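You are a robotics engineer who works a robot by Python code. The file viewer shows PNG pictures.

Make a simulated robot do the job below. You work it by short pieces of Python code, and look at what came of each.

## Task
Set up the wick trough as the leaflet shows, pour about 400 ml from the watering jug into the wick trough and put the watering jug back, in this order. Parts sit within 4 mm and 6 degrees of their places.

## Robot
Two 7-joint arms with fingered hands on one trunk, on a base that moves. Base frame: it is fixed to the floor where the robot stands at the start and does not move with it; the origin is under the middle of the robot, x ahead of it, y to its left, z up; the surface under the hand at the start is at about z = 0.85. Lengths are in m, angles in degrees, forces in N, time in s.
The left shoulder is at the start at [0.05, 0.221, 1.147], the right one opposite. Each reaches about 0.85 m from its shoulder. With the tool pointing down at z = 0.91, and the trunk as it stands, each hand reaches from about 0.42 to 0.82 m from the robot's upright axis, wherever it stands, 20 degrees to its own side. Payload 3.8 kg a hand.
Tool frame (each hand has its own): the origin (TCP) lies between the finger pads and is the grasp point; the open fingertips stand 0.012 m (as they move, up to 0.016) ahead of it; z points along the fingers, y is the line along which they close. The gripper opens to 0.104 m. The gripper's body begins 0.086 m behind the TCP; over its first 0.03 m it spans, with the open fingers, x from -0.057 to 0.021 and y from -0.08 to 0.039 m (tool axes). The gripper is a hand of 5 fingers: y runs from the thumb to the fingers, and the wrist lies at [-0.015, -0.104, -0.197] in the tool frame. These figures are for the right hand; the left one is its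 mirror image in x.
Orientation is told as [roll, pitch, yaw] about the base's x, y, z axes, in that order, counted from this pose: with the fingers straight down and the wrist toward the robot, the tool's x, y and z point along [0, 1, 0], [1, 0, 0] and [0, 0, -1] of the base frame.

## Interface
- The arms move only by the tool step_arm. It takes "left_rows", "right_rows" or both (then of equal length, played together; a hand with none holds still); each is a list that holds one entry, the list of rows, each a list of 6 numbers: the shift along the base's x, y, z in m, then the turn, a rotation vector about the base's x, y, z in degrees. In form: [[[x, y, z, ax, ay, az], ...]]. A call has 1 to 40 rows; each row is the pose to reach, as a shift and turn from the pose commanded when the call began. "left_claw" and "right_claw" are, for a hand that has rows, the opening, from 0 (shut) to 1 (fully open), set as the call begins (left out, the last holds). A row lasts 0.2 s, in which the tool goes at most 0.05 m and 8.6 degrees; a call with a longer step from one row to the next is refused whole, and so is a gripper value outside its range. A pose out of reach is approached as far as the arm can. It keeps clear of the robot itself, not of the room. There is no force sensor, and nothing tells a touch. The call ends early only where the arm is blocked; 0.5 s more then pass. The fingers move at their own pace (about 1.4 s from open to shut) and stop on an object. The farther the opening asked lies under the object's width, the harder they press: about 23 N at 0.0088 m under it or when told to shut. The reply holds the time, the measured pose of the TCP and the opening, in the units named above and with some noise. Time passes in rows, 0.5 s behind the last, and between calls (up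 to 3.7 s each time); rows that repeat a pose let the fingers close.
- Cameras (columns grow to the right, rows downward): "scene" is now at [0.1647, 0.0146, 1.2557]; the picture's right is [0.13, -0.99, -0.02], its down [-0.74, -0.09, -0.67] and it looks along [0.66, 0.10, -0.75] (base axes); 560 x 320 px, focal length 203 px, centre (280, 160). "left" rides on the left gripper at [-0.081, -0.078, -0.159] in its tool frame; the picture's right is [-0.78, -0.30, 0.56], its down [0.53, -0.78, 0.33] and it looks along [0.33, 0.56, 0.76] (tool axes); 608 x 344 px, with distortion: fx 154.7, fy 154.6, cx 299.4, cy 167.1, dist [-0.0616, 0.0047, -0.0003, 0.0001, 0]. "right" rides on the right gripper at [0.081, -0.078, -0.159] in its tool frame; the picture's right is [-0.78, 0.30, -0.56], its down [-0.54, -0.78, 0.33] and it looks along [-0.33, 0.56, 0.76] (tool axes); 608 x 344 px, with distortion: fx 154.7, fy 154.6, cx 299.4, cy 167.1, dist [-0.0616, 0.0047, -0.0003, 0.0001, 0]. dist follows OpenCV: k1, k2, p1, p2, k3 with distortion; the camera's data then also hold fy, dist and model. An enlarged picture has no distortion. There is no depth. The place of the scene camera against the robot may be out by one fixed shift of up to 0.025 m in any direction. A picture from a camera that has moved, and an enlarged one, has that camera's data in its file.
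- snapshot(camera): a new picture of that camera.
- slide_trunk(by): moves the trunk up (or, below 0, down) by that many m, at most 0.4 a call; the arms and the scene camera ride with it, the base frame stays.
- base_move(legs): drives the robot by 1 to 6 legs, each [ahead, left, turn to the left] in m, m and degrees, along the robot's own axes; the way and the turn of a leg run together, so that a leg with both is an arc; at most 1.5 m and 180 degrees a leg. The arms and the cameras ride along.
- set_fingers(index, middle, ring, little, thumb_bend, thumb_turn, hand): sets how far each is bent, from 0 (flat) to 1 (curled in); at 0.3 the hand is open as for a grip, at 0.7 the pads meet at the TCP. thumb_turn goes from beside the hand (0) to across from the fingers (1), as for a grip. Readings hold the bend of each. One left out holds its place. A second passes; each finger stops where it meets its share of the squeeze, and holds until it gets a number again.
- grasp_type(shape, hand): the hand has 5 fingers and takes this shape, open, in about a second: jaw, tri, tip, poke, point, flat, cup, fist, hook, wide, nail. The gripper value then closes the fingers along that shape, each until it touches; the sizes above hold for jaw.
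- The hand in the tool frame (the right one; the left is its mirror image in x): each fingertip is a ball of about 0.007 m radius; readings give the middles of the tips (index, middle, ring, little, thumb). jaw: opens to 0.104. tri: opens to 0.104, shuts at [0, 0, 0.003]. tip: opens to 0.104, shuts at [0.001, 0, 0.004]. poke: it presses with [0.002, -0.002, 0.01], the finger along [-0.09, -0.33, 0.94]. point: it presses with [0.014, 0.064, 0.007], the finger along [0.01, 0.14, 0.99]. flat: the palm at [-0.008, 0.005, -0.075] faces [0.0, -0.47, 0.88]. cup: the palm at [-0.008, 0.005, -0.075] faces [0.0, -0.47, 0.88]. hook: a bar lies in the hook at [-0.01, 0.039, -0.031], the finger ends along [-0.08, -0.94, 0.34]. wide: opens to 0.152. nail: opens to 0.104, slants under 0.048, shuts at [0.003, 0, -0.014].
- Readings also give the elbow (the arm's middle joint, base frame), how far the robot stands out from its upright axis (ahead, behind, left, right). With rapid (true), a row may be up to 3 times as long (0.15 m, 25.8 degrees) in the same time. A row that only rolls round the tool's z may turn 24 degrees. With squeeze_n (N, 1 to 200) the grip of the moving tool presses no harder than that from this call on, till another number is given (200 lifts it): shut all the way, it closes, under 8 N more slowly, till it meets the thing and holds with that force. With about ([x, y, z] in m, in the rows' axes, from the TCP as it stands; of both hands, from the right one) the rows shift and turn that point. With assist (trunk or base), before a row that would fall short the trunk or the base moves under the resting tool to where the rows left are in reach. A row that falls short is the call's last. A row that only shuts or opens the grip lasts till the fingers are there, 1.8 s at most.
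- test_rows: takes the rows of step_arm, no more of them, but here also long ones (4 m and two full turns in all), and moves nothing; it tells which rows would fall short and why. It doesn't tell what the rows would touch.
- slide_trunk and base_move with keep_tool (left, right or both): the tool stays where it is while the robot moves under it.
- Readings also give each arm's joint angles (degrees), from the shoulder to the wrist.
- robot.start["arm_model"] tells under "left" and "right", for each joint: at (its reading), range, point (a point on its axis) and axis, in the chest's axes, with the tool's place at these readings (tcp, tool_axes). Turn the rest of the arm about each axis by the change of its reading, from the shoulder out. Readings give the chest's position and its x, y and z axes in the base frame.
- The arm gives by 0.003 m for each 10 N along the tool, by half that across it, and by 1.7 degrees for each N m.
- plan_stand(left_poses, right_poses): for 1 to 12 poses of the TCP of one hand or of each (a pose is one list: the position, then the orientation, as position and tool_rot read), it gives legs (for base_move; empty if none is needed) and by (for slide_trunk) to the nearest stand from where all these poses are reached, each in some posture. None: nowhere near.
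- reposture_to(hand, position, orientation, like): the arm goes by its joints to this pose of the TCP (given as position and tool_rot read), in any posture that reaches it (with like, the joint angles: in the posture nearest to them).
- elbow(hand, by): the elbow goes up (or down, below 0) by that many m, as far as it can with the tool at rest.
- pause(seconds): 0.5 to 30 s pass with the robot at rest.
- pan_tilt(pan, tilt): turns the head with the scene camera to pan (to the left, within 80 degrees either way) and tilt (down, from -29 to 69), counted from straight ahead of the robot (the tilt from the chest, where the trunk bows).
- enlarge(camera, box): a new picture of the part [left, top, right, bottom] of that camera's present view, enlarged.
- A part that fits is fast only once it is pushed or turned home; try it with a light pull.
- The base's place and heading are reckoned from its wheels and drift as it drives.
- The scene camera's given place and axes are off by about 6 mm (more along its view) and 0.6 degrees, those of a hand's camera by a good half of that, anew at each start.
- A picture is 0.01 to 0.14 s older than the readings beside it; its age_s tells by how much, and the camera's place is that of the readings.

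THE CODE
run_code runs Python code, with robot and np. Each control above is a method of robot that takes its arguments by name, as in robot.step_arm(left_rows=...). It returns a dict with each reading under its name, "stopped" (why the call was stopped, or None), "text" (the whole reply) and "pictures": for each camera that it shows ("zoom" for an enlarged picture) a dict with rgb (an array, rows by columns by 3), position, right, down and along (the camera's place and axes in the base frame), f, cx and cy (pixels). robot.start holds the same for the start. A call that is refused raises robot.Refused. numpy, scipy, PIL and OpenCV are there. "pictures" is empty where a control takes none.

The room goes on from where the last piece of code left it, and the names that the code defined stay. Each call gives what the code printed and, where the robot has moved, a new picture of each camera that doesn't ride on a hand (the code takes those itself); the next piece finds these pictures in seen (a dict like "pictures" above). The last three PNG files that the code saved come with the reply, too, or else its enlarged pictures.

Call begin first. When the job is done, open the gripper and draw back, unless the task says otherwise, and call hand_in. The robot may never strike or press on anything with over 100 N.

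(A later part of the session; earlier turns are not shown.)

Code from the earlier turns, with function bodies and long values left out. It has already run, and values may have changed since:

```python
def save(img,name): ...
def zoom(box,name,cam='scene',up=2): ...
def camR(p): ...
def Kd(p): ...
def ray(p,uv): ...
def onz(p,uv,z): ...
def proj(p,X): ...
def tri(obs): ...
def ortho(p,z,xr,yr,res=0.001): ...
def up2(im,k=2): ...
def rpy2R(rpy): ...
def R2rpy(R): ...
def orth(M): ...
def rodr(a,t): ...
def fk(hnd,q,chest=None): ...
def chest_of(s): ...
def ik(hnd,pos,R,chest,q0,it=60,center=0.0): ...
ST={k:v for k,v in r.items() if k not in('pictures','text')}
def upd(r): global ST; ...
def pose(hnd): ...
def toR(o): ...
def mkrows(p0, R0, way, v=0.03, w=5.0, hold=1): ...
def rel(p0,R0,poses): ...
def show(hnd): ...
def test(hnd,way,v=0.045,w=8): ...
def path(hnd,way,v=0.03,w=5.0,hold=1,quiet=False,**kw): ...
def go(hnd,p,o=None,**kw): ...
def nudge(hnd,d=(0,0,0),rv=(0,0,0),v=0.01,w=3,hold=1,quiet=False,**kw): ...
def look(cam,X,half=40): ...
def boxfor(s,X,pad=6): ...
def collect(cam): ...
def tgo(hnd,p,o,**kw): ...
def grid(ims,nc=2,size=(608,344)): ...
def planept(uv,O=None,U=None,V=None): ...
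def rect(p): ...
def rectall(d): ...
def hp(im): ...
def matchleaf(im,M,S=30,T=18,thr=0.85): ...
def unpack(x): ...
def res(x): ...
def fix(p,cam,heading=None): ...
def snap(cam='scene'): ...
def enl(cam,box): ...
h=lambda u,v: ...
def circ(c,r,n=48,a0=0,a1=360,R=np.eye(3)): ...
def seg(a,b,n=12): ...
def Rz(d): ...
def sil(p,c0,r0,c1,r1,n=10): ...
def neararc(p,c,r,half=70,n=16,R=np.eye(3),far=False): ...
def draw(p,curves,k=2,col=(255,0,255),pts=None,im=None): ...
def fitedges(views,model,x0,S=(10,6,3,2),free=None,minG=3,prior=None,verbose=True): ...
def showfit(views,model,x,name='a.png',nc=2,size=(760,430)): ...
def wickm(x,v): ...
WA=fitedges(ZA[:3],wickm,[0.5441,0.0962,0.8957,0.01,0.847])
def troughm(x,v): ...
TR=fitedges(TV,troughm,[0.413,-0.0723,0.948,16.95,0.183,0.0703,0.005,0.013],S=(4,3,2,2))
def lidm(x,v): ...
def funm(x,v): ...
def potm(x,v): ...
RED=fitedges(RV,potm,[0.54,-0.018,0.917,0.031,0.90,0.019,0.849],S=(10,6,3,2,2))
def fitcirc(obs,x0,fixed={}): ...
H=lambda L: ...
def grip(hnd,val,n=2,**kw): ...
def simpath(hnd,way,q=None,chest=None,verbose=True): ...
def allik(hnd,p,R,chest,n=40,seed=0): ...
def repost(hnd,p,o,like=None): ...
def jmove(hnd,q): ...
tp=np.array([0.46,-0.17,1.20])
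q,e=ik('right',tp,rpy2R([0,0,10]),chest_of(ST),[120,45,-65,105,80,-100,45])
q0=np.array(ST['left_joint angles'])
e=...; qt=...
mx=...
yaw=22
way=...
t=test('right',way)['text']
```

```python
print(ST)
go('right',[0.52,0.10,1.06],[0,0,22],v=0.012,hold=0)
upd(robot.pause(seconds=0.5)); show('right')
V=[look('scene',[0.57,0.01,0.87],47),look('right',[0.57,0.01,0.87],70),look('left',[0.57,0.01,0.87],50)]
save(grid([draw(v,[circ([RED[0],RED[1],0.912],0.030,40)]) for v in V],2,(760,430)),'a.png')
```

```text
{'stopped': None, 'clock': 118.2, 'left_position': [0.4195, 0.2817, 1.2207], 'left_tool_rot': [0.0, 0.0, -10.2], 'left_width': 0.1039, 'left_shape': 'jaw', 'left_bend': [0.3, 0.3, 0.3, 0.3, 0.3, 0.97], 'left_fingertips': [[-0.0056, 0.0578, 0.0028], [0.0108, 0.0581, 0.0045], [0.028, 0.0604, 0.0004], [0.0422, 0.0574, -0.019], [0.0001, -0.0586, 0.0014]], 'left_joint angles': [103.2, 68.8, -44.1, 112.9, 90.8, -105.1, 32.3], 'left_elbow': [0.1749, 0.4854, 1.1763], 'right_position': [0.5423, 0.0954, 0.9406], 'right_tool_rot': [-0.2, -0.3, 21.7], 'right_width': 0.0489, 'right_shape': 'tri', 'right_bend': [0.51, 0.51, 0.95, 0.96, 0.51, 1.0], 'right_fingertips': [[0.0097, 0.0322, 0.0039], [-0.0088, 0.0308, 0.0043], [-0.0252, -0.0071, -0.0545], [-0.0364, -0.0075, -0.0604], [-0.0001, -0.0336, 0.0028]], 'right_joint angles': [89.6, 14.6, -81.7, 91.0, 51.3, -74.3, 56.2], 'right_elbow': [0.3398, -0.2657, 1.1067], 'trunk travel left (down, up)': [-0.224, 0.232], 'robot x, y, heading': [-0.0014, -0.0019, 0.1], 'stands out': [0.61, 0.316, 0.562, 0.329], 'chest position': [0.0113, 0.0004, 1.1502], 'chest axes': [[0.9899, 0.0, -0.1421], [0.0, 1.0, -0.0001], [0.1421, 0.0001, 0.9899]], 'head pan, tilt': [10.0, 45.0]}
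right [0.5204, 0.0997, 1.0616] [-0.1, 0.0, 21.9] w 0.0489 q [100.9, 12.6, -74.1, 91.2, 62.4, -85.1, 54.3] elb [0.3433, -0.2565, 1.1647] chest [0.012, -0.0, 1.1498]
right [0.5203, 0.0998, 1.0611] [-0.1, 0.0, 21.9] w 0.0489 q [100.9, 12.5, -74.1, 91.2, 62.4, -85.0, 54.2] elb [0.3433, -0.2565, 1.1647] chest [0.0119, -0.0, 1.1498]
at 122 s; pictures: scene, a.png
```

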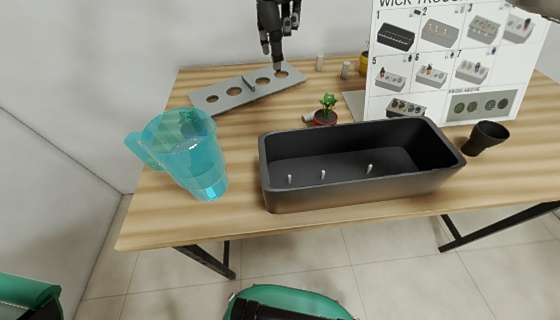

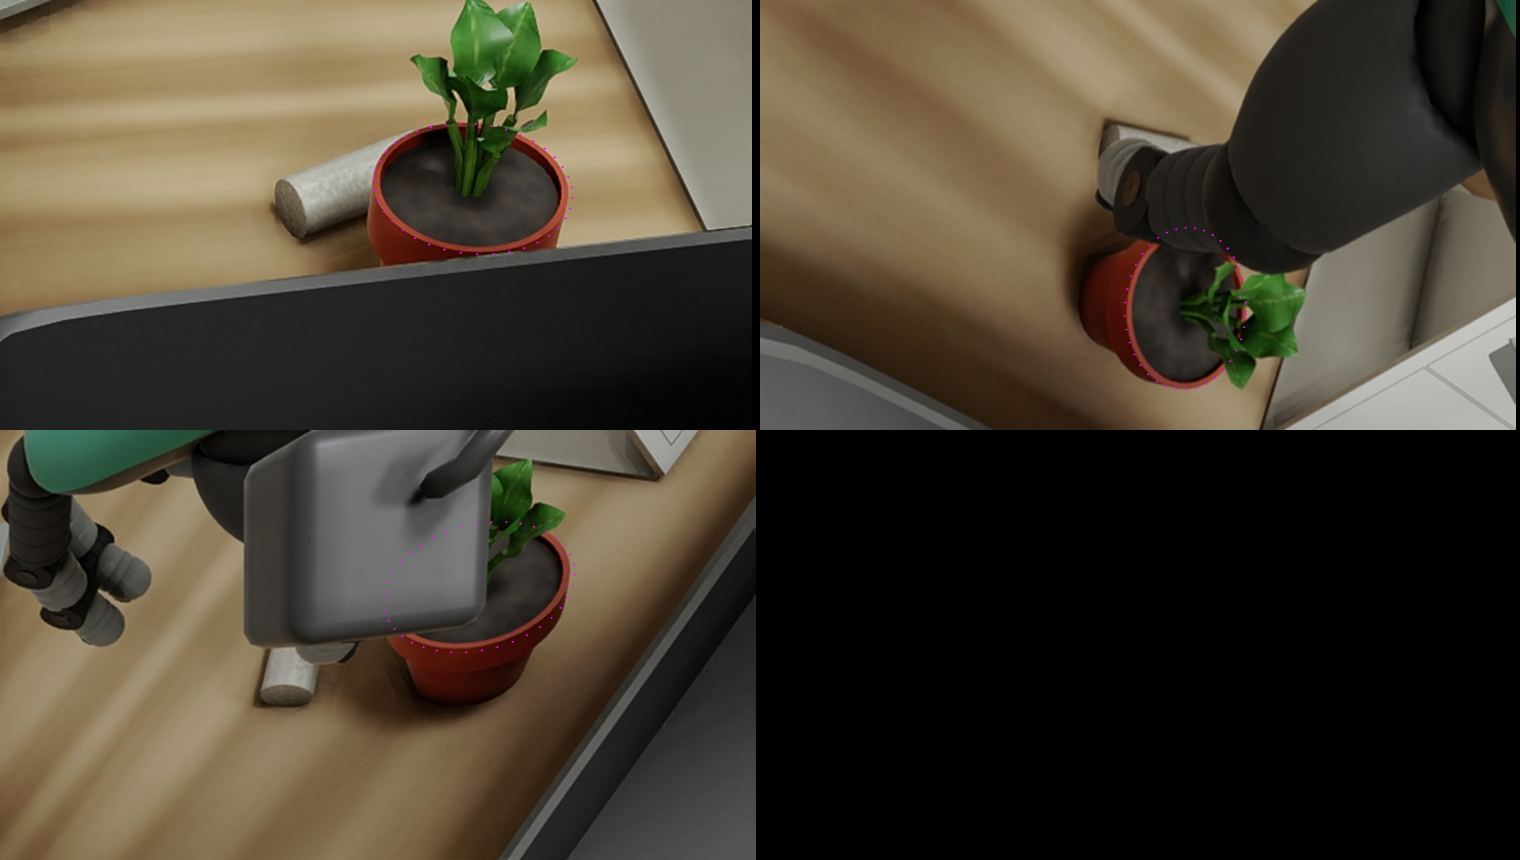

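```python
print(onz(V[0],(290/1.343,208/1.343),0.860), onz(V[2],(286/1.243,(695-430)/1.243),0.860))
tgo('right',[0.50,-0.14,1.14],[0,-10,15],v=0.02,hold=1)
upd(robot.pause(seconds=0.5))
V=[look('scene',[0.585,0.01,0.86],47),look('right',[0.585,0.01,0.86],50),look('left',[0.585,0.01,0.86],50),snap('right')]
save(grid([v['rgb'] for v in V],2,(760,430)),'a.png')
```

```text
[0.5814 0.0387 0.86  ] [0.5827 0.0366 0.86  ]
right [0.5013, -0.1425, 1.1406] [0.2, -9.7, 15.5] w 0.0489 q [98.6, 55.8, -59.1, 119.1, 71.7, -84.7, 44.9] elb [0.2374, -0.449, 1.1588] chest [0.0122, 0.0001, 1.1505]
at 125 s; pictures: scene, a.png
```

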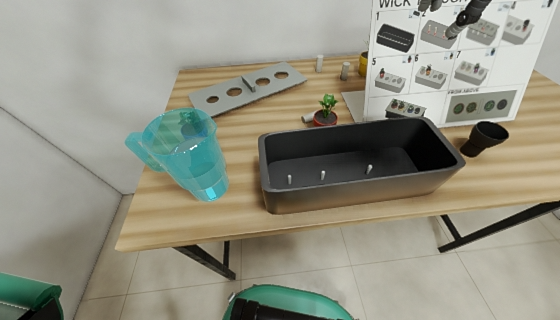

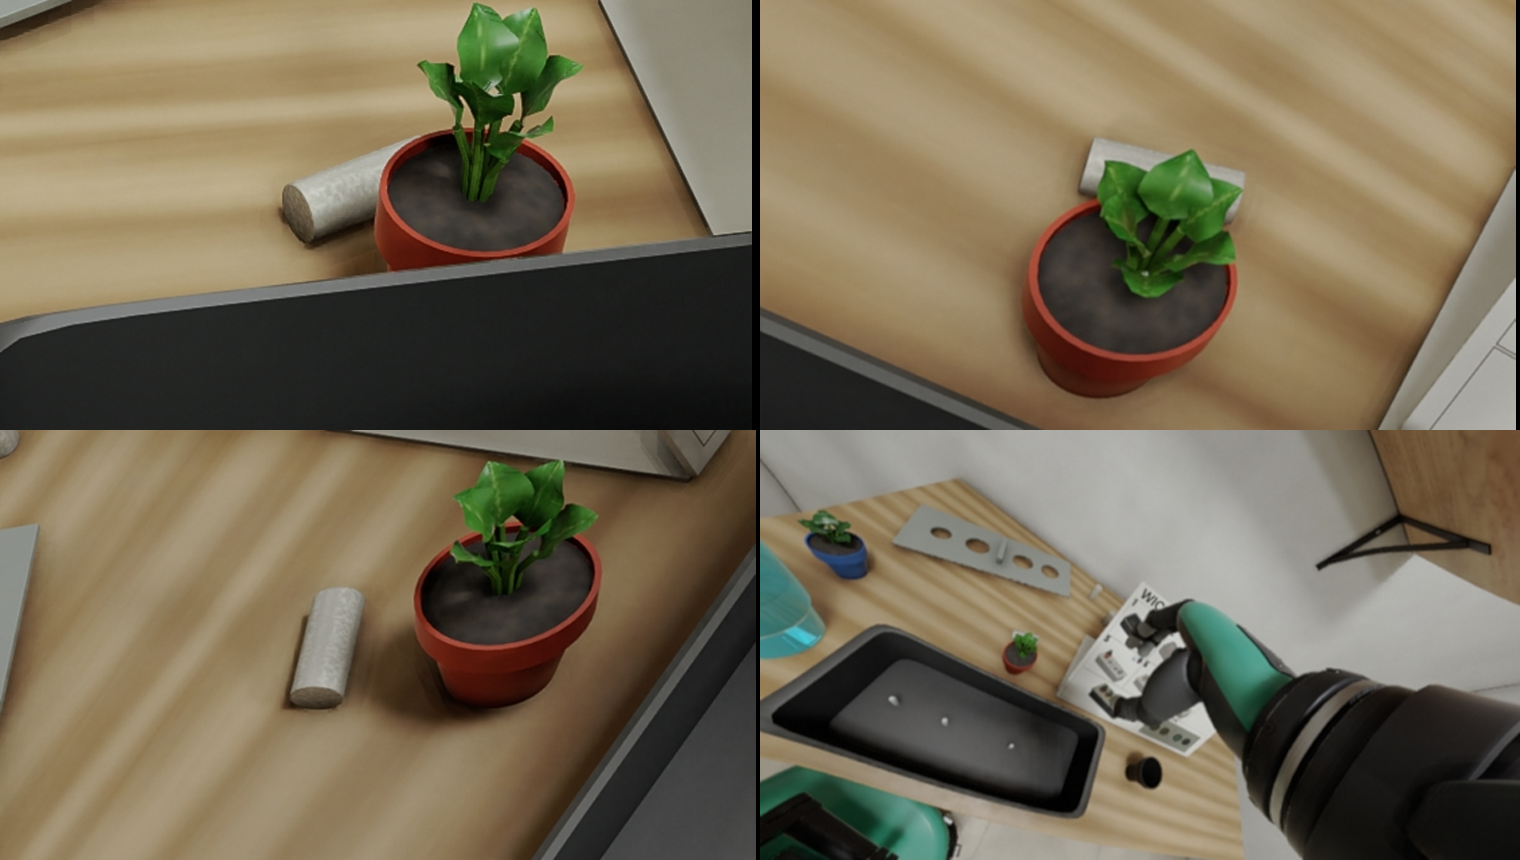

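```python
def axR(a):
    a=np.array(a,float); a/=np.linalg.norm(a); t=np.cross(a,[0.3,0.8,0.52]); t/=np.linalg.norm(t); return np.stack([t,np.cross(a,t),a],1)
def cylm(p,top,a,L=0.053,r=0.011):
    # a: unit vector from top to bottom
    top=np.array(top); a=np.array(a)/np.linalg.norm(a); bot=top+a*L; R=axR(a); cpos=np.array(p['position']); out=sil(p,top+a*0.003,r,bot-a*0.003,r,14)
    for c_,s in((top,-1),(bot,1)):
        if (cpos-c_)@a*s>0: out.append(circ(c_,r,24,R=R))
        else: out.append(np.vstack([neararc(p,c_,r,80,24,R=R)]))
    return out
def lym(x,v): return cylm(v,x[:3],[np.cos(np.radians(x[3])),np.sin(np.radians(x[3])),0])
LW=fitedges(V[:3],lym,[0.582,0.0377,0.86,-64],S=(8,5,3,2),free=[0,1,3]); showfit(V[:3],lym,LW)
def toolR(y,z):
    z=np.array(z,float); z/=np.linalg.norm(z); y=np.array(y,float); y-=z*(y@z); y/=np.linalg.norm(y); return np.stack([np.cross(y,z),y,z],1)
def hdir(d): return np.array([np.cos(np.radians(d)),np.sin(np.radians(d)),0])
DOWN=np.array([0,0,-1.])
a=hdir(LW[3]); th=np.radians(28); ay=LW[3]+90-5
Rg=toolR(hdir(ay),DOWN*np.cos(th)+hdir(ay-90)*np.sin(th)); G=LW[:3]+a*0.014; G[2]=0.8625
Pg=G-Rg@[0,0,0.0035]; print(Pg,R2rpy(Rg))
for nm,pt in [('cam',[0.081,-0.078,-0.159]),('IP',[0,-0.035,-0.018]),('MCP',[0,-0.047,-0.05]),('base',[0,-0.045,-0.09]),('wrist',[-0.015,-0.104,-0.197])]:
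    w=Pg+Rg@pt; print(nm,w,'pot dist',np.hypot(*(w[:2]-RED[:2])).round(3),'trough n,t',(Rz(-TR[3])@(w-TR[:3]))[:2])
way=[(Pg-Rg[:,2]*0.20,Rg),(Pg,Rg)]
print(test('right',way)['text']); simpath('right',way)
```

```text
fit [  0.5817   0.0391   0.86   -55.6963] n 155 med|e| 0.65
[0.5888 0.0289 0.8656] [-28.       0.      29.3037]
cam [0.4492 0.1182 0.968 ] pot dist 0.164 trough n,t [0.0902 0.1717]
IP [0.5541 0.0192 0.8815] pot dist 0.04 trough n,t [0.1616 0.0464]
MCP [0.5363 0.0264 0.9097] pot dist 0.045 trough n,t [0.1467 0.0585]
base [0.5289 0.0438 0.9451] pot dist 0.063 trough n,t [0.1446 0.0773]
wrist [0.4593 0.0471 1.0466] pot dist 0.104 trough n,t [0.0791 0.1008]
every row is in reach
right fingertips at the last pose, as now bent (base frame): [[0.612, 0.052, 0.857], [0.62, 0.038, 0.866], [0.579, 0.031, 0.925], [0.582, 0.023, 0.936], [0.559, 0.014, 0.862]]
[0.543 0.111 1.042] [-28.   0.  29.] err 0.0002 q [105.  -0. -84.  81.  51. -91.  41.] elb [ 0.34 -0.19  1.18] wr [0.41 0.13 1.22]
[0.589 0.029 0.866] [-28.   0.  29.] err 0.0002 q [ 91.  12. -97.  85.  37. -74.  46.] elb [ 0.34 -0.25  1.1 ] wr [0.46 0.05 1.05]
at 125 s; pictures: scene, a.png
```

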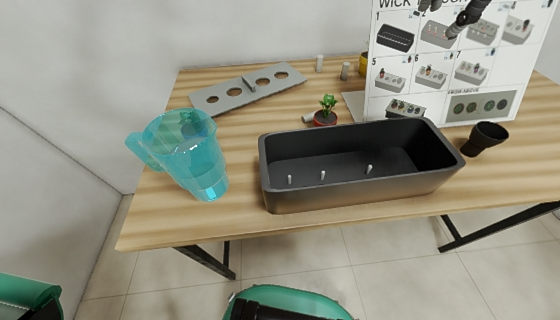

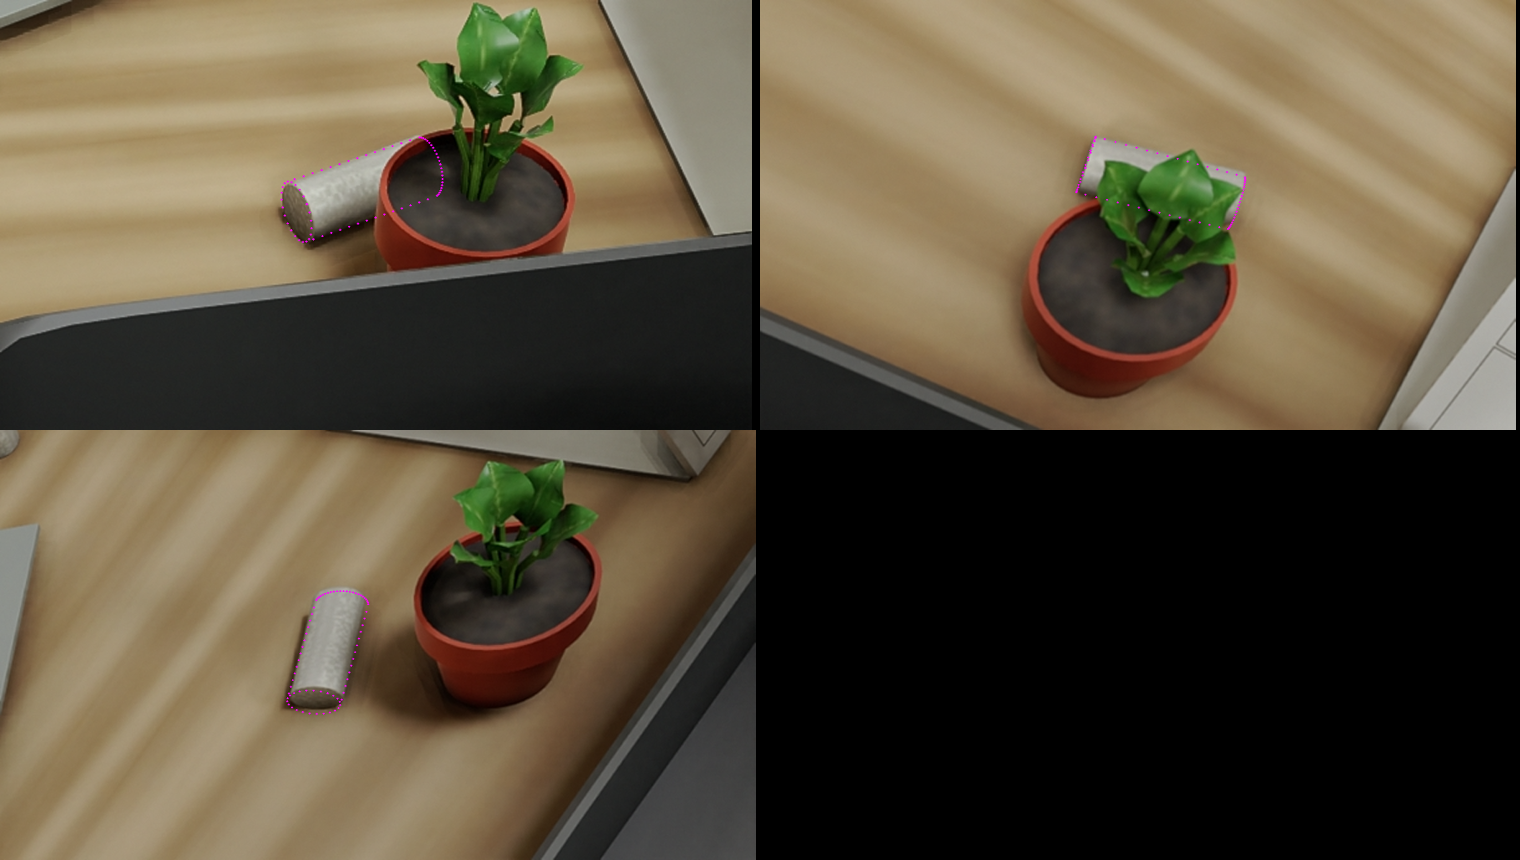

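```python
tgo('left',[0.60,0.30,1.10],[0,0,-70],v=0.025)
th=np.radians(26); ay=25
Rg=toolR(hdir(ay),DOWN*np.cos(th)+hdir(ay-90)*np.sin(th)); G=LW[:3]+a*0.014; G[2]=0.8622
Pg=G-Rg@[0,0,0.0035]; print(Pg,R2rpy(Rg))
grip('right',0.34,3)
tgo('right',Pg-Rg[:,2]*0.10+[0,0,0.12],Rg,v=0.02)
tgo('right',Pg-Rg[:,2]*0.10,Rg,v=0.012)
def views3(X,hs=(47,50,60)): return [look('scene',X,hs[0]),look('left',X,hs[1]),look('right',X,hs[2])]
V=views3(G+[0,0,0.02])+[snap('left')]; showfit(V,lym,LW)
```

```text
left [0.5997, 0.2989, 1.0982] [-0.1, 0.1, -69.8] w 0.1039 q [95.2, 42.4, -50.2, 55.1, 97.5, -99.0, -53.3] elb [0.2836, 0.3994, 1.1524] chest [0.0121, -0.0, 1.1493]
[0.5889 0.0289 0.8653] [-26.   0.  25.]
right w 0.0344 bend [0.56, 0.56, 0.95, 0.96, 0.56, 1.0] tips [[0.0096, 0.0243, 0.0042], [-0.0089, 0.025, 0.0039], [-0.0252, -0.0071, -0.0545], [-0.0354, -0.0081, -0.0624], [-0.0004, -0.0258, 0.0027]]
right [0.5693, 0.0706, 1.0742] [-26.2, -0.1, 24.8] w 0.0357 q [106.6, 4.1, -81.1, 79.7, 52.9, -92.4, 37.9] elb [0.3431, -0.2133, 1.1919] chest [0.0128, 0.0004, 1.1499]
right [0.571, 0.0687, 0.9557] [-25.9, -0.2, 25.1] w 0.0357 q [97.1, 6.4, -89.9, 83.8, 45.0, -84.5, 45.8] elb [0.3411, -0.2268, 1.1376] chest [0.0126, 0.0, 1.1503]
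at 136 s; pictures: scene, a.png
```

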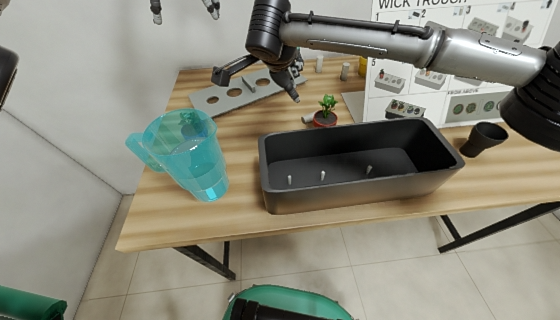

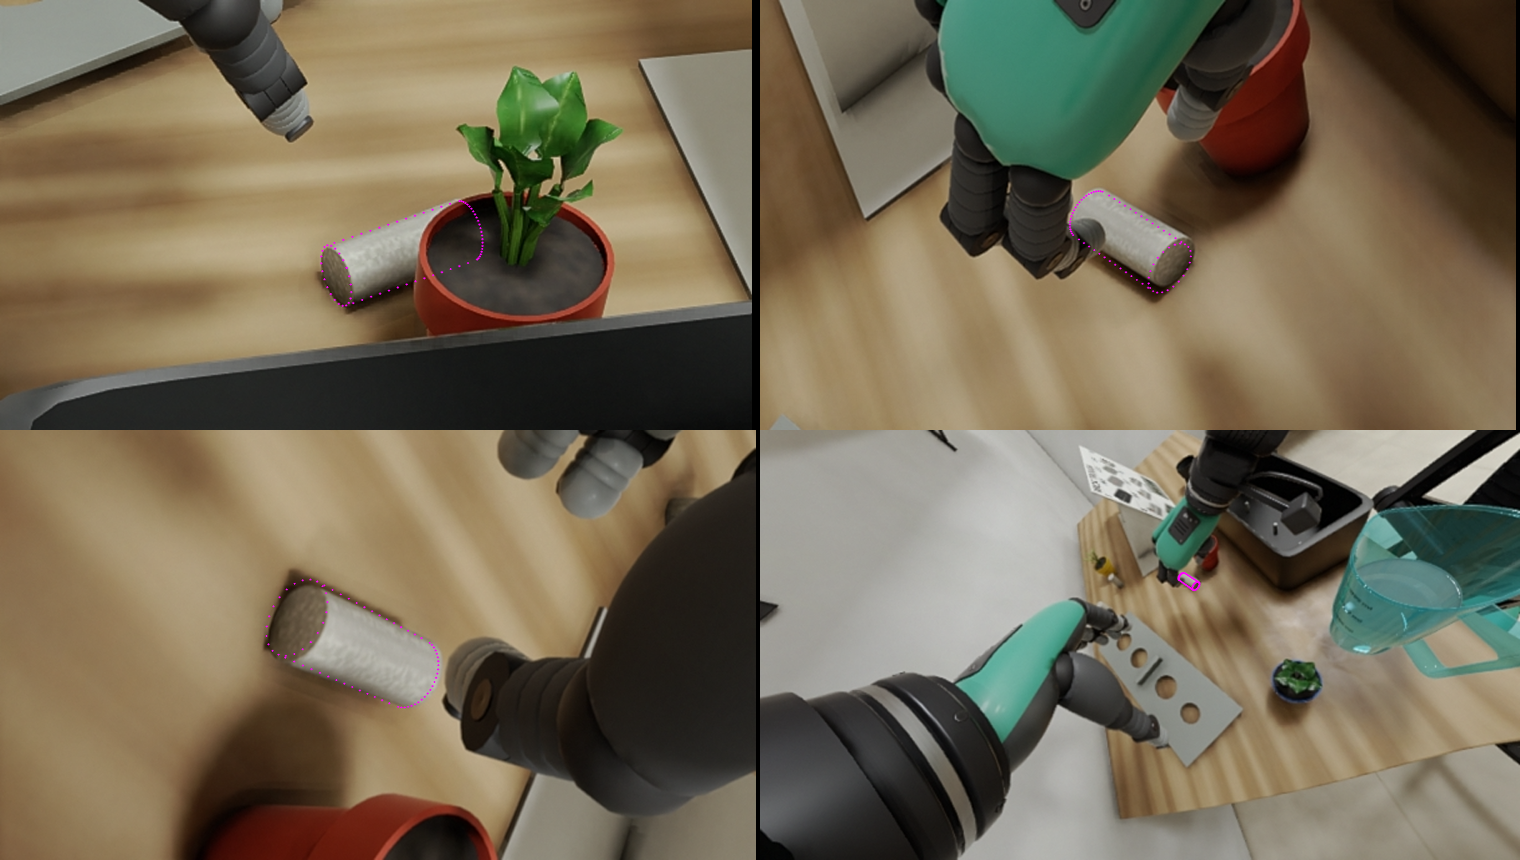

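```python
go('right',Pg-Rg[:,2]*0.03,Rg,v=0.008)
V=views3(G+[0,0,0.02])+[look('left',[0.45,0.13,0.97],70)]; showfit(V,lym,LW)
print(pose('right')[0]+pose('right')[1]@np.array(ST['right_fingertips'])[0])
```

```text
right [0.583, 0.04, 0.8927] [-26.0, -0.2, 25.1] w 0.0357 q [92.3, 10.4, -94.6, 84.3, 40.3, -78.1, 47.9] elb [0.3414, -0.2458, 1.1149] chest [0.0115, 0.0006, 1.1511]
[0.6022 0.0565 0.8848]
at 138 s; pictures: scene, a.png
```

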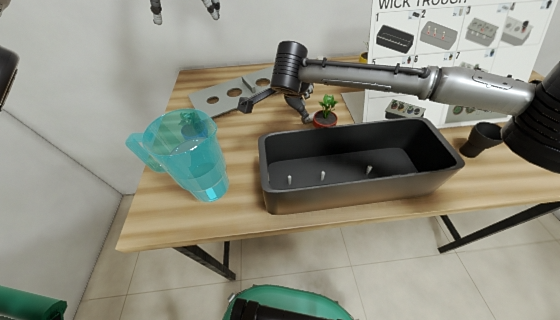

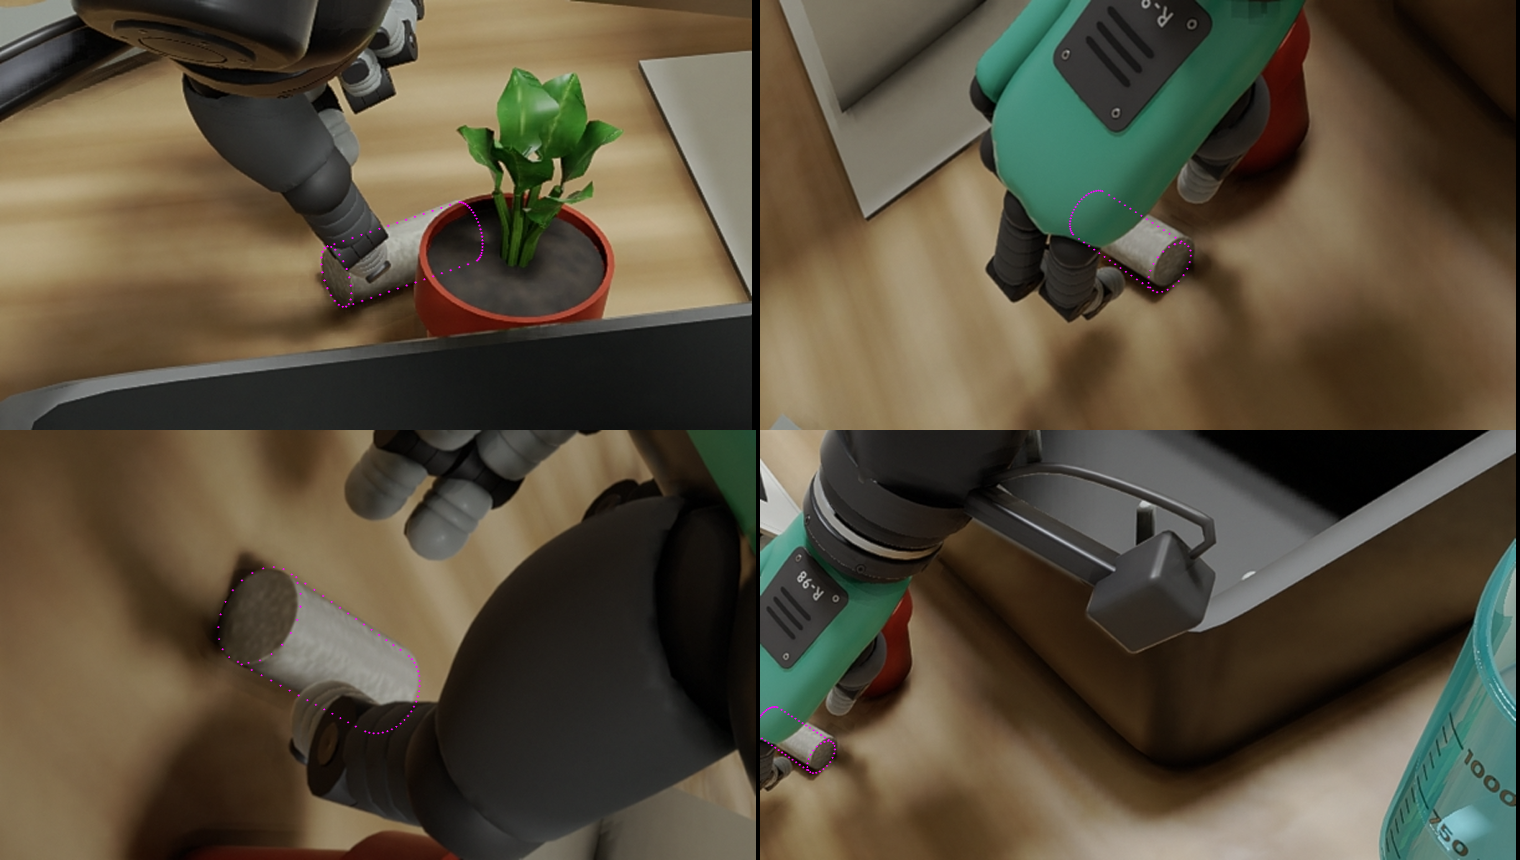

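```python
go('right',Pg+a*0.001,Rg,v=0.005)
V=views3(G+[0,0,0.02])
grip('right',0.0,6,squeeze_n=8); show('right')
V+=views3(G+[0,0,0.02]); save(grid([v['rgb'] for v in V],3,(520,300)),'a.png')
```

```text
right [0.5901, 0.0303, 0.8659] [-25.6, 0.1, 25.2] w 0.0354 q [89.8, 11.4, -95.7, 82.8, 38.4, -75.2, 47.8] elb [0.3394, -0.2515, 1.0985] chest [0.0111, 0.0007, 1.1512]
right w 0.0149 bend [0.64, 0.65, 0.99, 1.0, 0.63, 1.0] tips [[0.0078, 0.0142, 0.0033], [-0.0084, 0.0142, 0.0038], [-0.0251, -0.0073, -0.0622], [-0.0363, -0.0078, -0.0657], [-0.0001, -0.017, 0.0031]]
right [0.5907, 0.0286, 0.8662] [-25.7, 0.0, 25.1] w 0.0149 q [89.8, 11.5, -95.6, 82.9, 38.3, -75.2, 47.8] elb [0.3394, -0.2515, 1.0985] chest [0.0111, 0.0007, 1.1511]
at 143 s; pictures: scene, a.png
```

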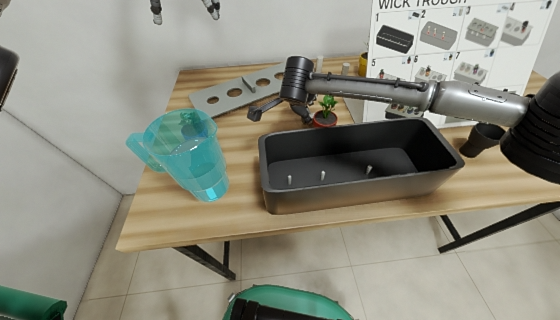

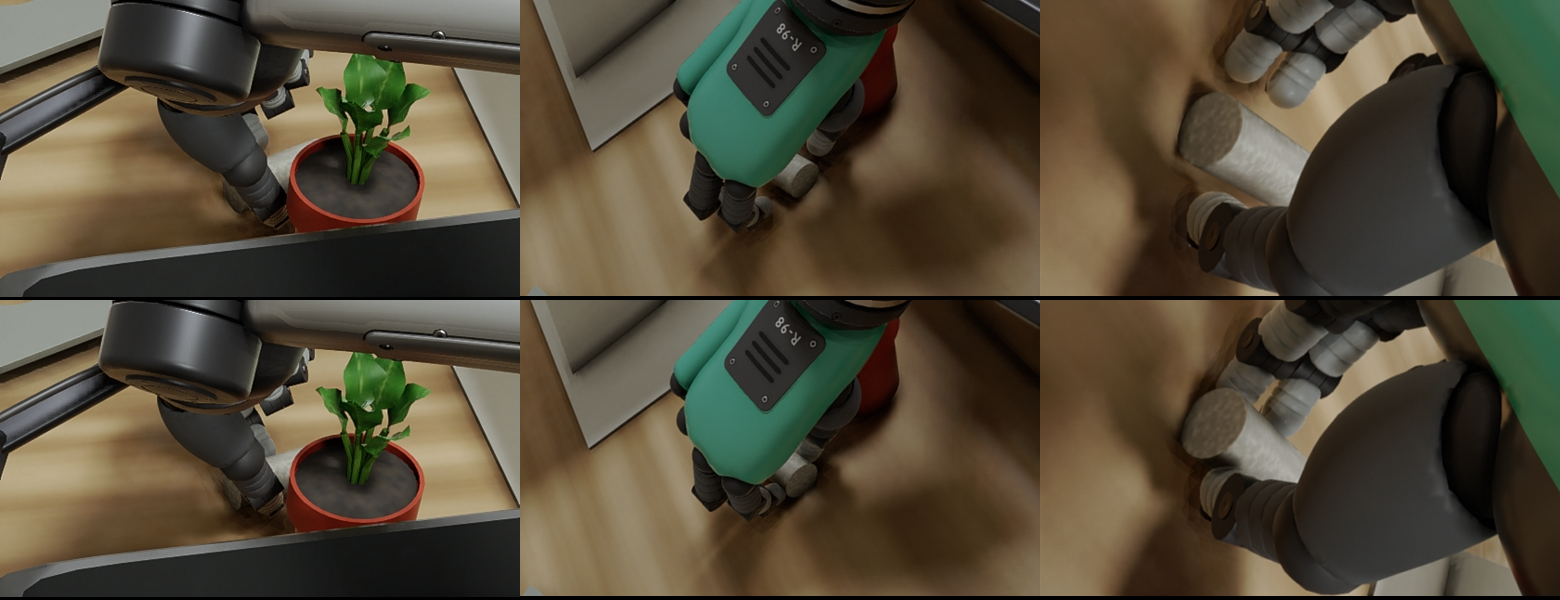

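```python
p,R=pose('right')
go('right',p-R[:,2]*0.03+[0,0,0.005],R,v=0.006)
go('right',p-R[:,2]*0.10+[0,0,0.06],R,v=0.012)
p,R=pose('right'); print(ST['right_fingertips'])
V=views3(p+[0,0,-0.005],(47,40,60)); save(grid([v['rgb'] for v in V],2,(760,430)),'a.png')
```

```text
right [0.5819, 0.0409, 0.8962] [-25.7, 0.4, 25.0] w 0.0156 q [91.9, 10.3, -93.2, 84.1, 40.6, -78.9, 46.6] elb [0.3402, -0.2422, 1.1105] chest [0.0115, 0.0006, 1.1511]
right [0.5742, 0.0683, 1.0166] [-25.6, -0.2, 25.0] w 0.0153 q [101.9, 6.0, -85.4, 82.3, 49.5, -87.8, 41.4] elb [0.344, -0.2231, 1.1696] chest [0.0114, 0.0006, 1.1513]
[[0.0088, 0.0137, 0.004], [-0.0091, 0.014, 0.0033], [-0.0251, -0.0046, -0.0647], [-0.0375, -0.0057, -0.0704], [0.0006, -0.0181, 0.0025]]
at 148 s; pictures: scene, a.png
```

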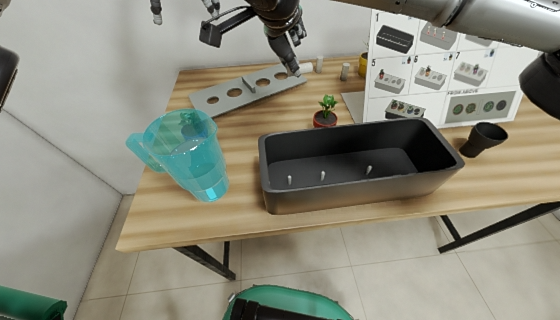

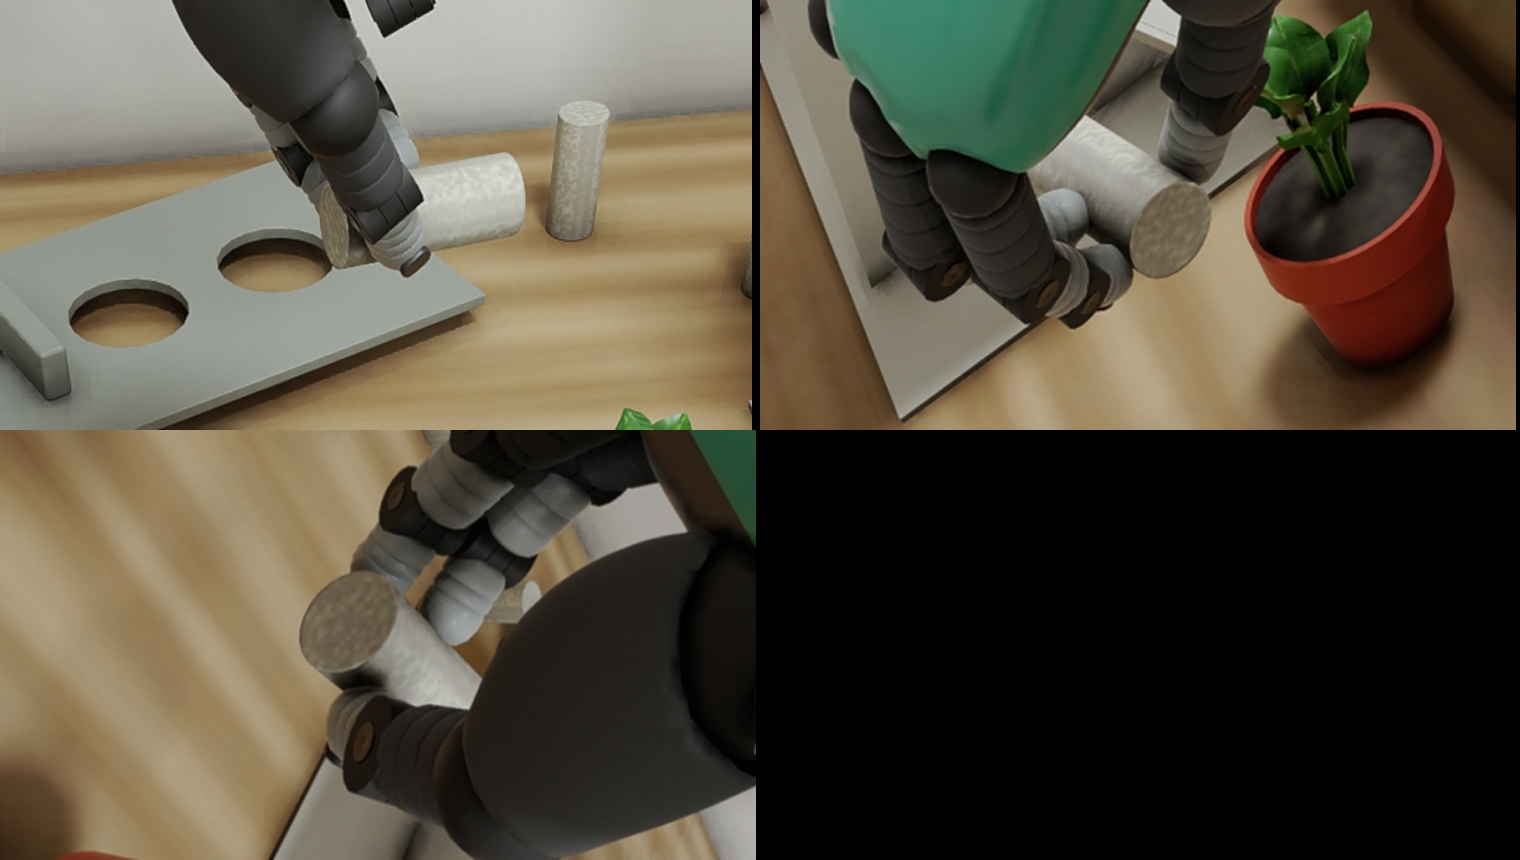

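```python
def inhand(hnd):
    def m(x,v):
        S=v['ST']; p=np.array(S[hnd+'_position']); R=rpy2R(S[hnd+'_tool_rot'])
        ax=np.array([np.sin(np.radians(x[3]))*np.cos(np.radians(x[4])),np.sin(np.radians(x[4])),np.cos(np.radians(x[3]))*np.cos(np.radians(x[4]))])
        return cylm(v,p+R@x[:3],R@ax)
    return m
def axof(x): return np.array([np.sin(np.radians(x[3]))*np.cos(np.radians(x[4])),np.sin(np.radians(x[4])),np.cos(np.radians(x[3]))*np.cos(np.radians(x[4]))])
p,R=pose('right')
top,e=tri([(V[1],(409/1.243,229/1.243)),(V[2],(349/1.243,(622-430)/1.243))]); print(R.T@(top-p),e)
IH=fitedges(V,inhand('right'),np.r_[R.T@(top-p),-64,3],S=(10,6,3,2)); showfit(V,inhand('right'),IH)
tgo('left',[0.55,0.36,1.18],[0,0,-50],v=0.025)
for o in ([0,0,-20],[0,0,-45],[-20,0,-45]):
    print(o,test('right',[([0.50,-0.02,1.15],[-15,0,10]),([0.45,-0.25,1.15],o)])['text'].split('\n')[0])
```

```text
[ 0.0136 -0.0046 -0.0046] [0.0001, 0.0001]
fit [  0.0135  -0.0047  -0.0026 -62.2855   4.6512] n 110 med|e| 0.59
left [0.5507, 0.3607, 1.1807] [0.1, -0.3, -50.2] w 0.1039 q [99.3, 54.2, -45.9, 66.8, 95.0, -101.5, -33.1] elb [0.2375, 0.4488, 1.1688] chest [0.0113, 0.0007, 1.1513]
[0, 0, -20] every row is in reach
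[0, 0, -45] every row is in reach
[-20, 0, -45] every row is in reach
at 150 s; pictures: scene, a.png
```

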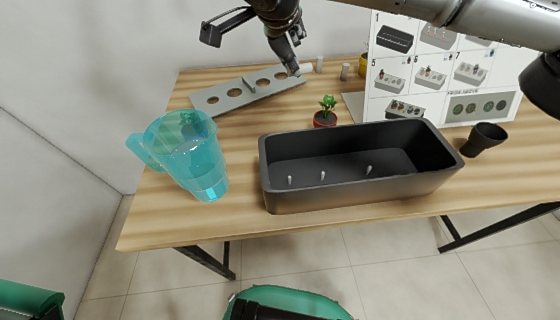

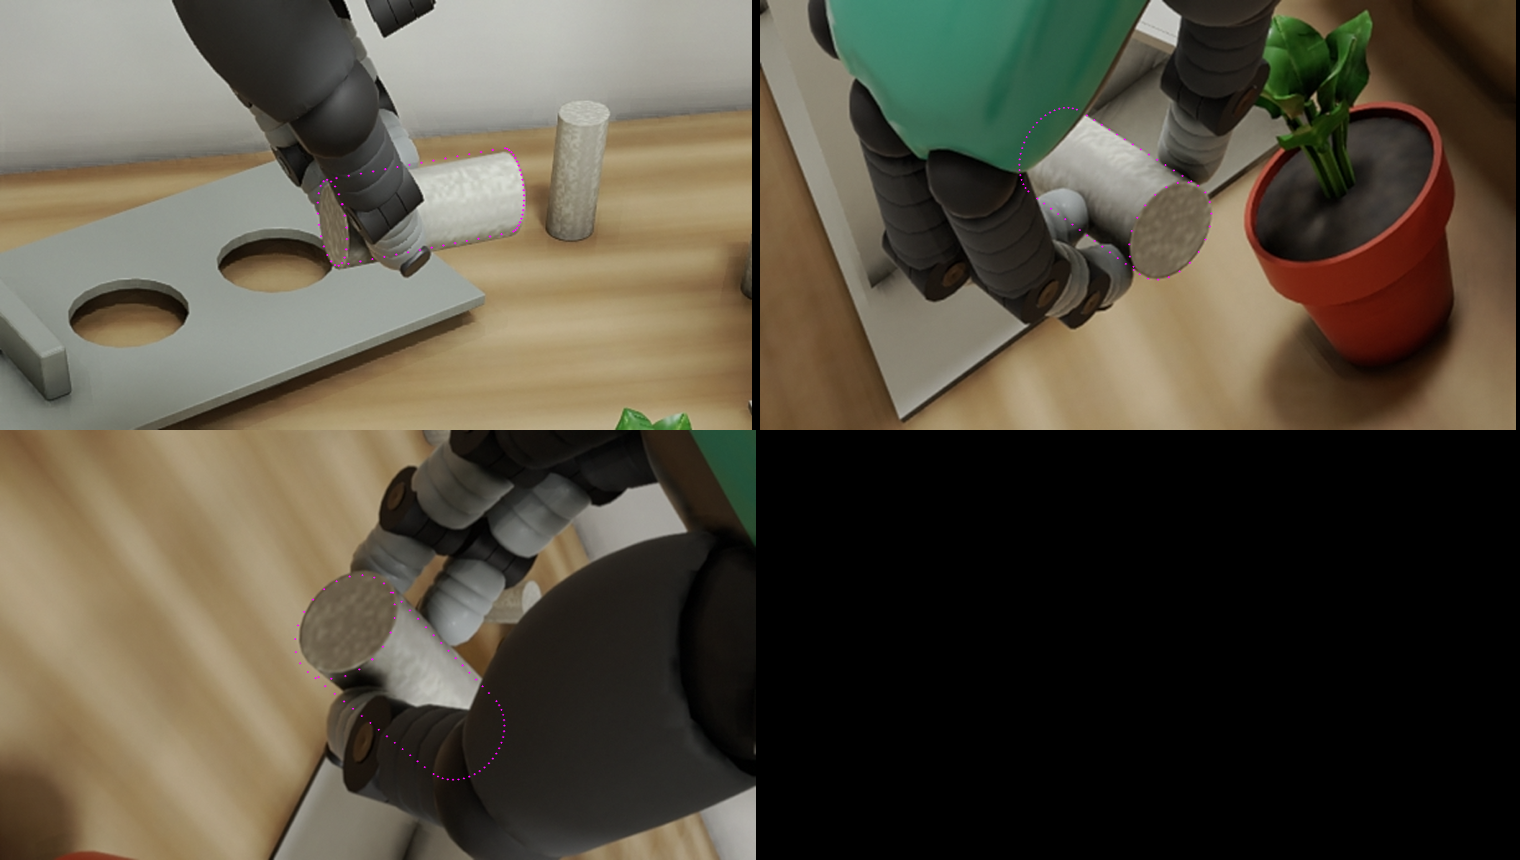

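```python
upd(robot.pan_tilt(pan=-15,tilt=35))
tgo('right',[0.50,0.0,1.12],[-25,0,10],v=0.02)
tgo('right',[0.48,-0.10,1.10],[-25,0,-45],v=0.02)
p,R=pose('right'); ax=axof(IH)
V=[look('scene',p+R@(IH[:3]+ax*0.03),47),look('left',p+R@(IH[:3]+ax*0.03),50)]
save(grid([v['rgb'] for v in V],2,(760,430)),'a.png')
```

```text
right [0.4994, 0.0001, 1.12] [-25.3, 0.3, 10.3] w 0.0138 q [120.8, 14.9, -86.5, 96.0, 69.0, -103.5, 56.1] elb [0.3187, -0.2681, 1.2573] chest [0.0117, -0.0001, 1.1501]
right [0.4802, -0.1029, 1.1008] [-25.1, -0.2, -45.0] w 0.0155 q [138.4, 11.9, -115.9, 86.8, 99.8, -111.2, 95.2] elb [0.2797, -0.257, 1.3259] chest [0.0117, 0.0012, 1.1521]
at 157 s; pictures: scene, a.png
```

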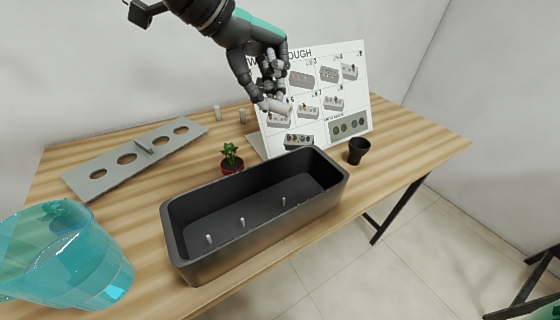

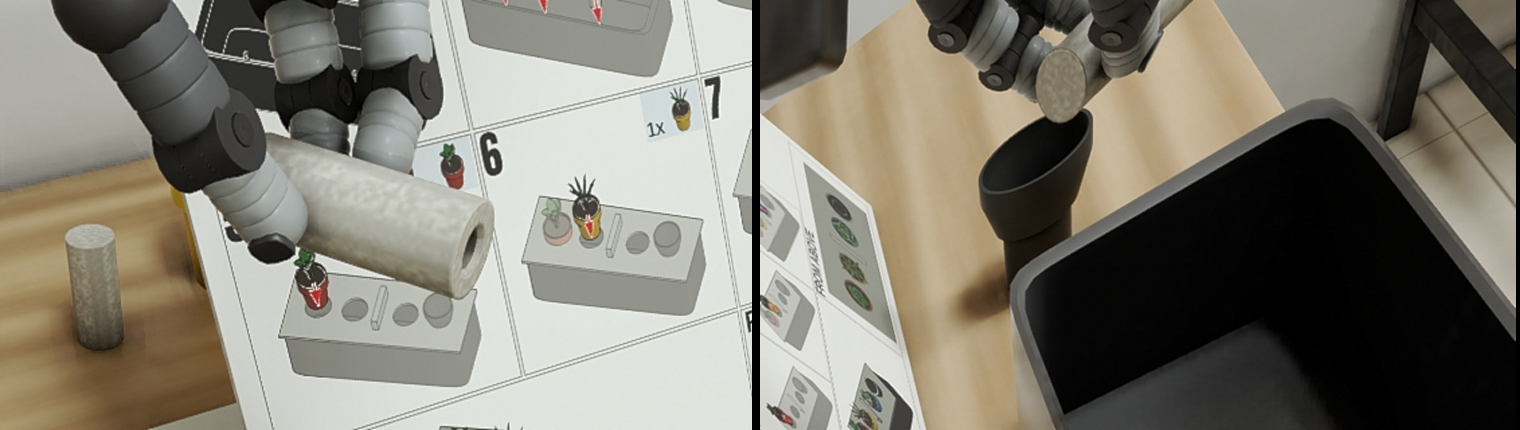

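```python
def align(R,ax,target=DOWN):
    w=R@ax; v=np.cross(w,target); s=np.linalg.norm(v)
    return R if s<1e-9 else rodr(v/s,np.arctan2(s,w@target))@R
SP=np.array([0.515,-0.485,0.849])
Rp=align(rpy2R([62,0,-25]),axof(IH)); bot=IH[:3]+axof(IH)*0.053; Pp=SP-Rp@bot; print(Pp,R2rpy(Rp))
way=[([0.47,-0.25,1.10],[0,0,-15]),([0.48,-0.44,1.04],[45,0,-22]),(Pp+[0,0,0.05],Rp)]
t=test('right',way+[(Pp,Rp)])['text']; print(t); simpath('right',way+[(Pp,Rp)])
if t.startswith('every'):
    for w in way: go('right',*w,v=0.02,w=4)
    upd(robot.pan_tilt(pan=-50,tilt=35)); upd(robot.pause(seconds=0.5))
    V=views3(SP+[0,0,0.07],(47,50,60)); showfit(V,inhand('right'),IH)
```

```text
[ 0.5166 -0.4901  0.8885] [ 62.2855   4.6512 -24.9884]
right hand would fall short: row 16, 17 (row 16: joint 3, 5 at its end (1 is at the shoulder); short by 0.012 m and 0.0 degrees; another posture of the arm reaches the last pose; with assist the robot looks for a place from which the rows are in reach)
right fingertips at the last pose, as now bent (base frame): [[0.533, -0.486, 0.893], [0.528, -0.494, 0.878], [0.483, -0.549, 0.897], [0.477, -0.558, 0.889], [0.502, -0.478, 0.89]]
[ 0.47 -0.25  1.1 ] [ -0.   0. -15.] err 0.0000 q [ 149.   67. -117.  123.   82.  -83.   68.] elb [ 0.15 -0.48  1.24] wr [ 0.37 -0.24  1.3 ]
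[ 0.48 -0.44  1.04] [ 45.   0. -22.] err 0.0002 q [ 149.  110. -124.  106.  101.  -56.   33.] elb [ 0.01 -0.5   1.07] wr [ 0.33 -0.54  1.17]
[ 0.517 -0.49   0.939] [ 62.   5. -25.] err 0.0002 q [ 138.   97. -145.   81.  157.  -38.   -7.] elb [ 0.05 -0.51  1.12] wr [ 0.35 -0.61  1.03]
[ 0.517 -0.49   0.889] [ 62.   5. -25.] err 0.0192 q [ 132.   97. -145.   83.  162.  -33.  -13.] elb [ 0.05 -0.51  1.12] wr [ 0.34 -0.6   0.99]
at 157 s; pictures: scene
```

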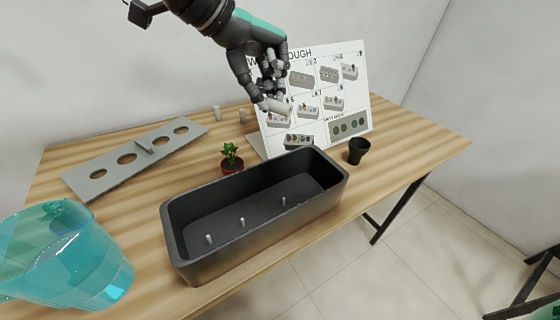

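```python
for q in allik('right',Pp,Rp,chest_of(ST)): print(q.round(0),fk('right',q,chest_of(ST))[2][3].round(2))
go('right',[0.50,-0.22,1.12],[10,0,-10],v=0.02,w=4)
upd(robot.elbow(hand='right',by=-0.15)); show('right')
way=[([0.50,-0.44,1.04],[45,0,-22]),(Pp+[0,0,0.05],Rp)]
t=test('right',way+[(Pp,Rp)])['text']; print(t); simpath('right',way+[(Pp,Rp)])
```

```text
[   8.   44.   28.   77.  -84.   64. -169.] [ 0.08 -0.43  0.95]
[ 59.  89. -80.  77.   4.  36. 151.] [ 0.08 -0.51  1.13]
[ 15.  36.  35.  77.  83. -73.  11.] [ 0.1  -0.41  0.92]
[  96.   15.  118.   77.  -39. -100.  -50.] [ 0.33 -0.32  1.12]
[ -39.  118.  -15.   77. -118.  -51.  -60.] [ 0.17 -0.48  1.21]
[111.  25. 133.  77. 118.  88. 120.] [ 0.3  -0.36  1.18]
[-35. 109. -10.  77.  47.  44. 126.] [ 0.13 -0.5   1.19]
[  6.  48.  26.  77. 100. -61.  10.] [ 0.07 -0.44  0.96]
right [0.4998, -0.2176, 1.1197] [10.1, 0.0, -10.3] w 0.0155 q [145.4, 65.4, -114.1, 116.9, 87.4, -72.9, 65.1] elb [0.1574, -0.4765, 1.2471] chest [0.0114, 0.0011, 1.1526]
right [0.4995, -0.2173, 1.1199] [10.1, 0.0, -10.3] w 0.0139 q [75.3, 53.3, -32.9, 117.0, 63.4, -103.9, 57.2] elb [0.2328, -0.4462, 1.0962] chest [0.0098, 0.0002, 1.1519]
every row is in reach
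right fingertips at the last pose, as now bent (base frame): [[0.534, -0.489, 0.893], [0.528, -0.496, 0.878], [0.484, -0.552, 0.897], [0.478, -0.561, 0.889], [0.502, -0.481, 0.889]]
[ 0.5  -0.44  1.04] [ 45.   0. -22.] err 0.0002 q [ 53. 106. -50. 102. 133. -34.  18.] elb [ 0.02 -0.51  1.2 ] wr [ 0.35 -0.54  1.17]
[ 0.517 -0.49   0.939] [ 62.   5. -25.] err 0.0002 q [ 127.   95. -136.   81.  162.  -37.  -10.] elb [ 0.05 -0.51  1.12] wr [ 0.35 -0.61  1.03]
[ 0.517 -0.49   0.889] [ 62.   5. -25.] err 0.0198 q [ 132.   97. -145.   83.  162.  -32.  -13.] elb [ 0.05 -0.51  1.12] wr [ 0.34 -0.6   0.99]
at 163 s; pictures: scene
```

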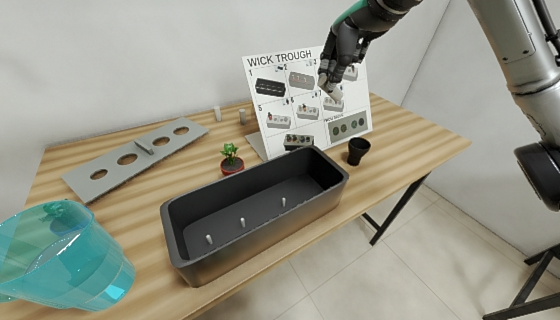

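```python
ok=tgo('right',[0.50,-0.33,1.09],[30,0,-16],v=0.02,w=4)
upd(robot.elbow(hand='right',by=-0.08)); show('right')
for w in way: ok=ok and tgo('right',*w,v=0.02,w=4)
upd(robot.pan_tilt(pan=-50,tilt=35)); upd(robot.pause(seconds=0.5))
V=views3(SP+[0,0,0.07],(47,50,60)); showfit(V,inhand('right'),IH)
```

```text
right [0.501, -0.33, 1.0895] [29.8, -0.1, -15.8] w 0.0158 q [22.7, 80.4, 8.7, 114.7, 85.0, -69.4, 51.3] elb [0.0917, -0.5058, 1.1166] chest [0.0111, 0.0002, 1.1536]
right [0.5008, -0.3302, 1.0896] [29.7, -0.1, -15.8] w 0.0159 q [32.5, 61.9, 9.9, 114.8, 72.9, -86.5, 48.0] elb [0.1322, -0.4808, 1.0365] chest [0.0118, -0.0002, 1.1516]
right [0.4999, -0.4402, 1.0396] [45.1, 0.0, -22.3] w 0.016 q [15.2, 49.1, 33.8, 102.3, 75.9, -81.6, 32.3] elb [0.0975, -0.4521, 0.9708] chest [0.0118, -0.0001, 1.1516]
right [0.5155, -0.489, 0.9363] [62.6, 4.8, -24.8] w 0.0159 q [15.7, 38.5, 36.4, 81.3, 83.0, -75.8, 17.4] elb [0.1037, -0.4178, 0.932] chest [0.0118, -0.0002, 1.1516]
at 172 s; pictures: scene, a.png
```

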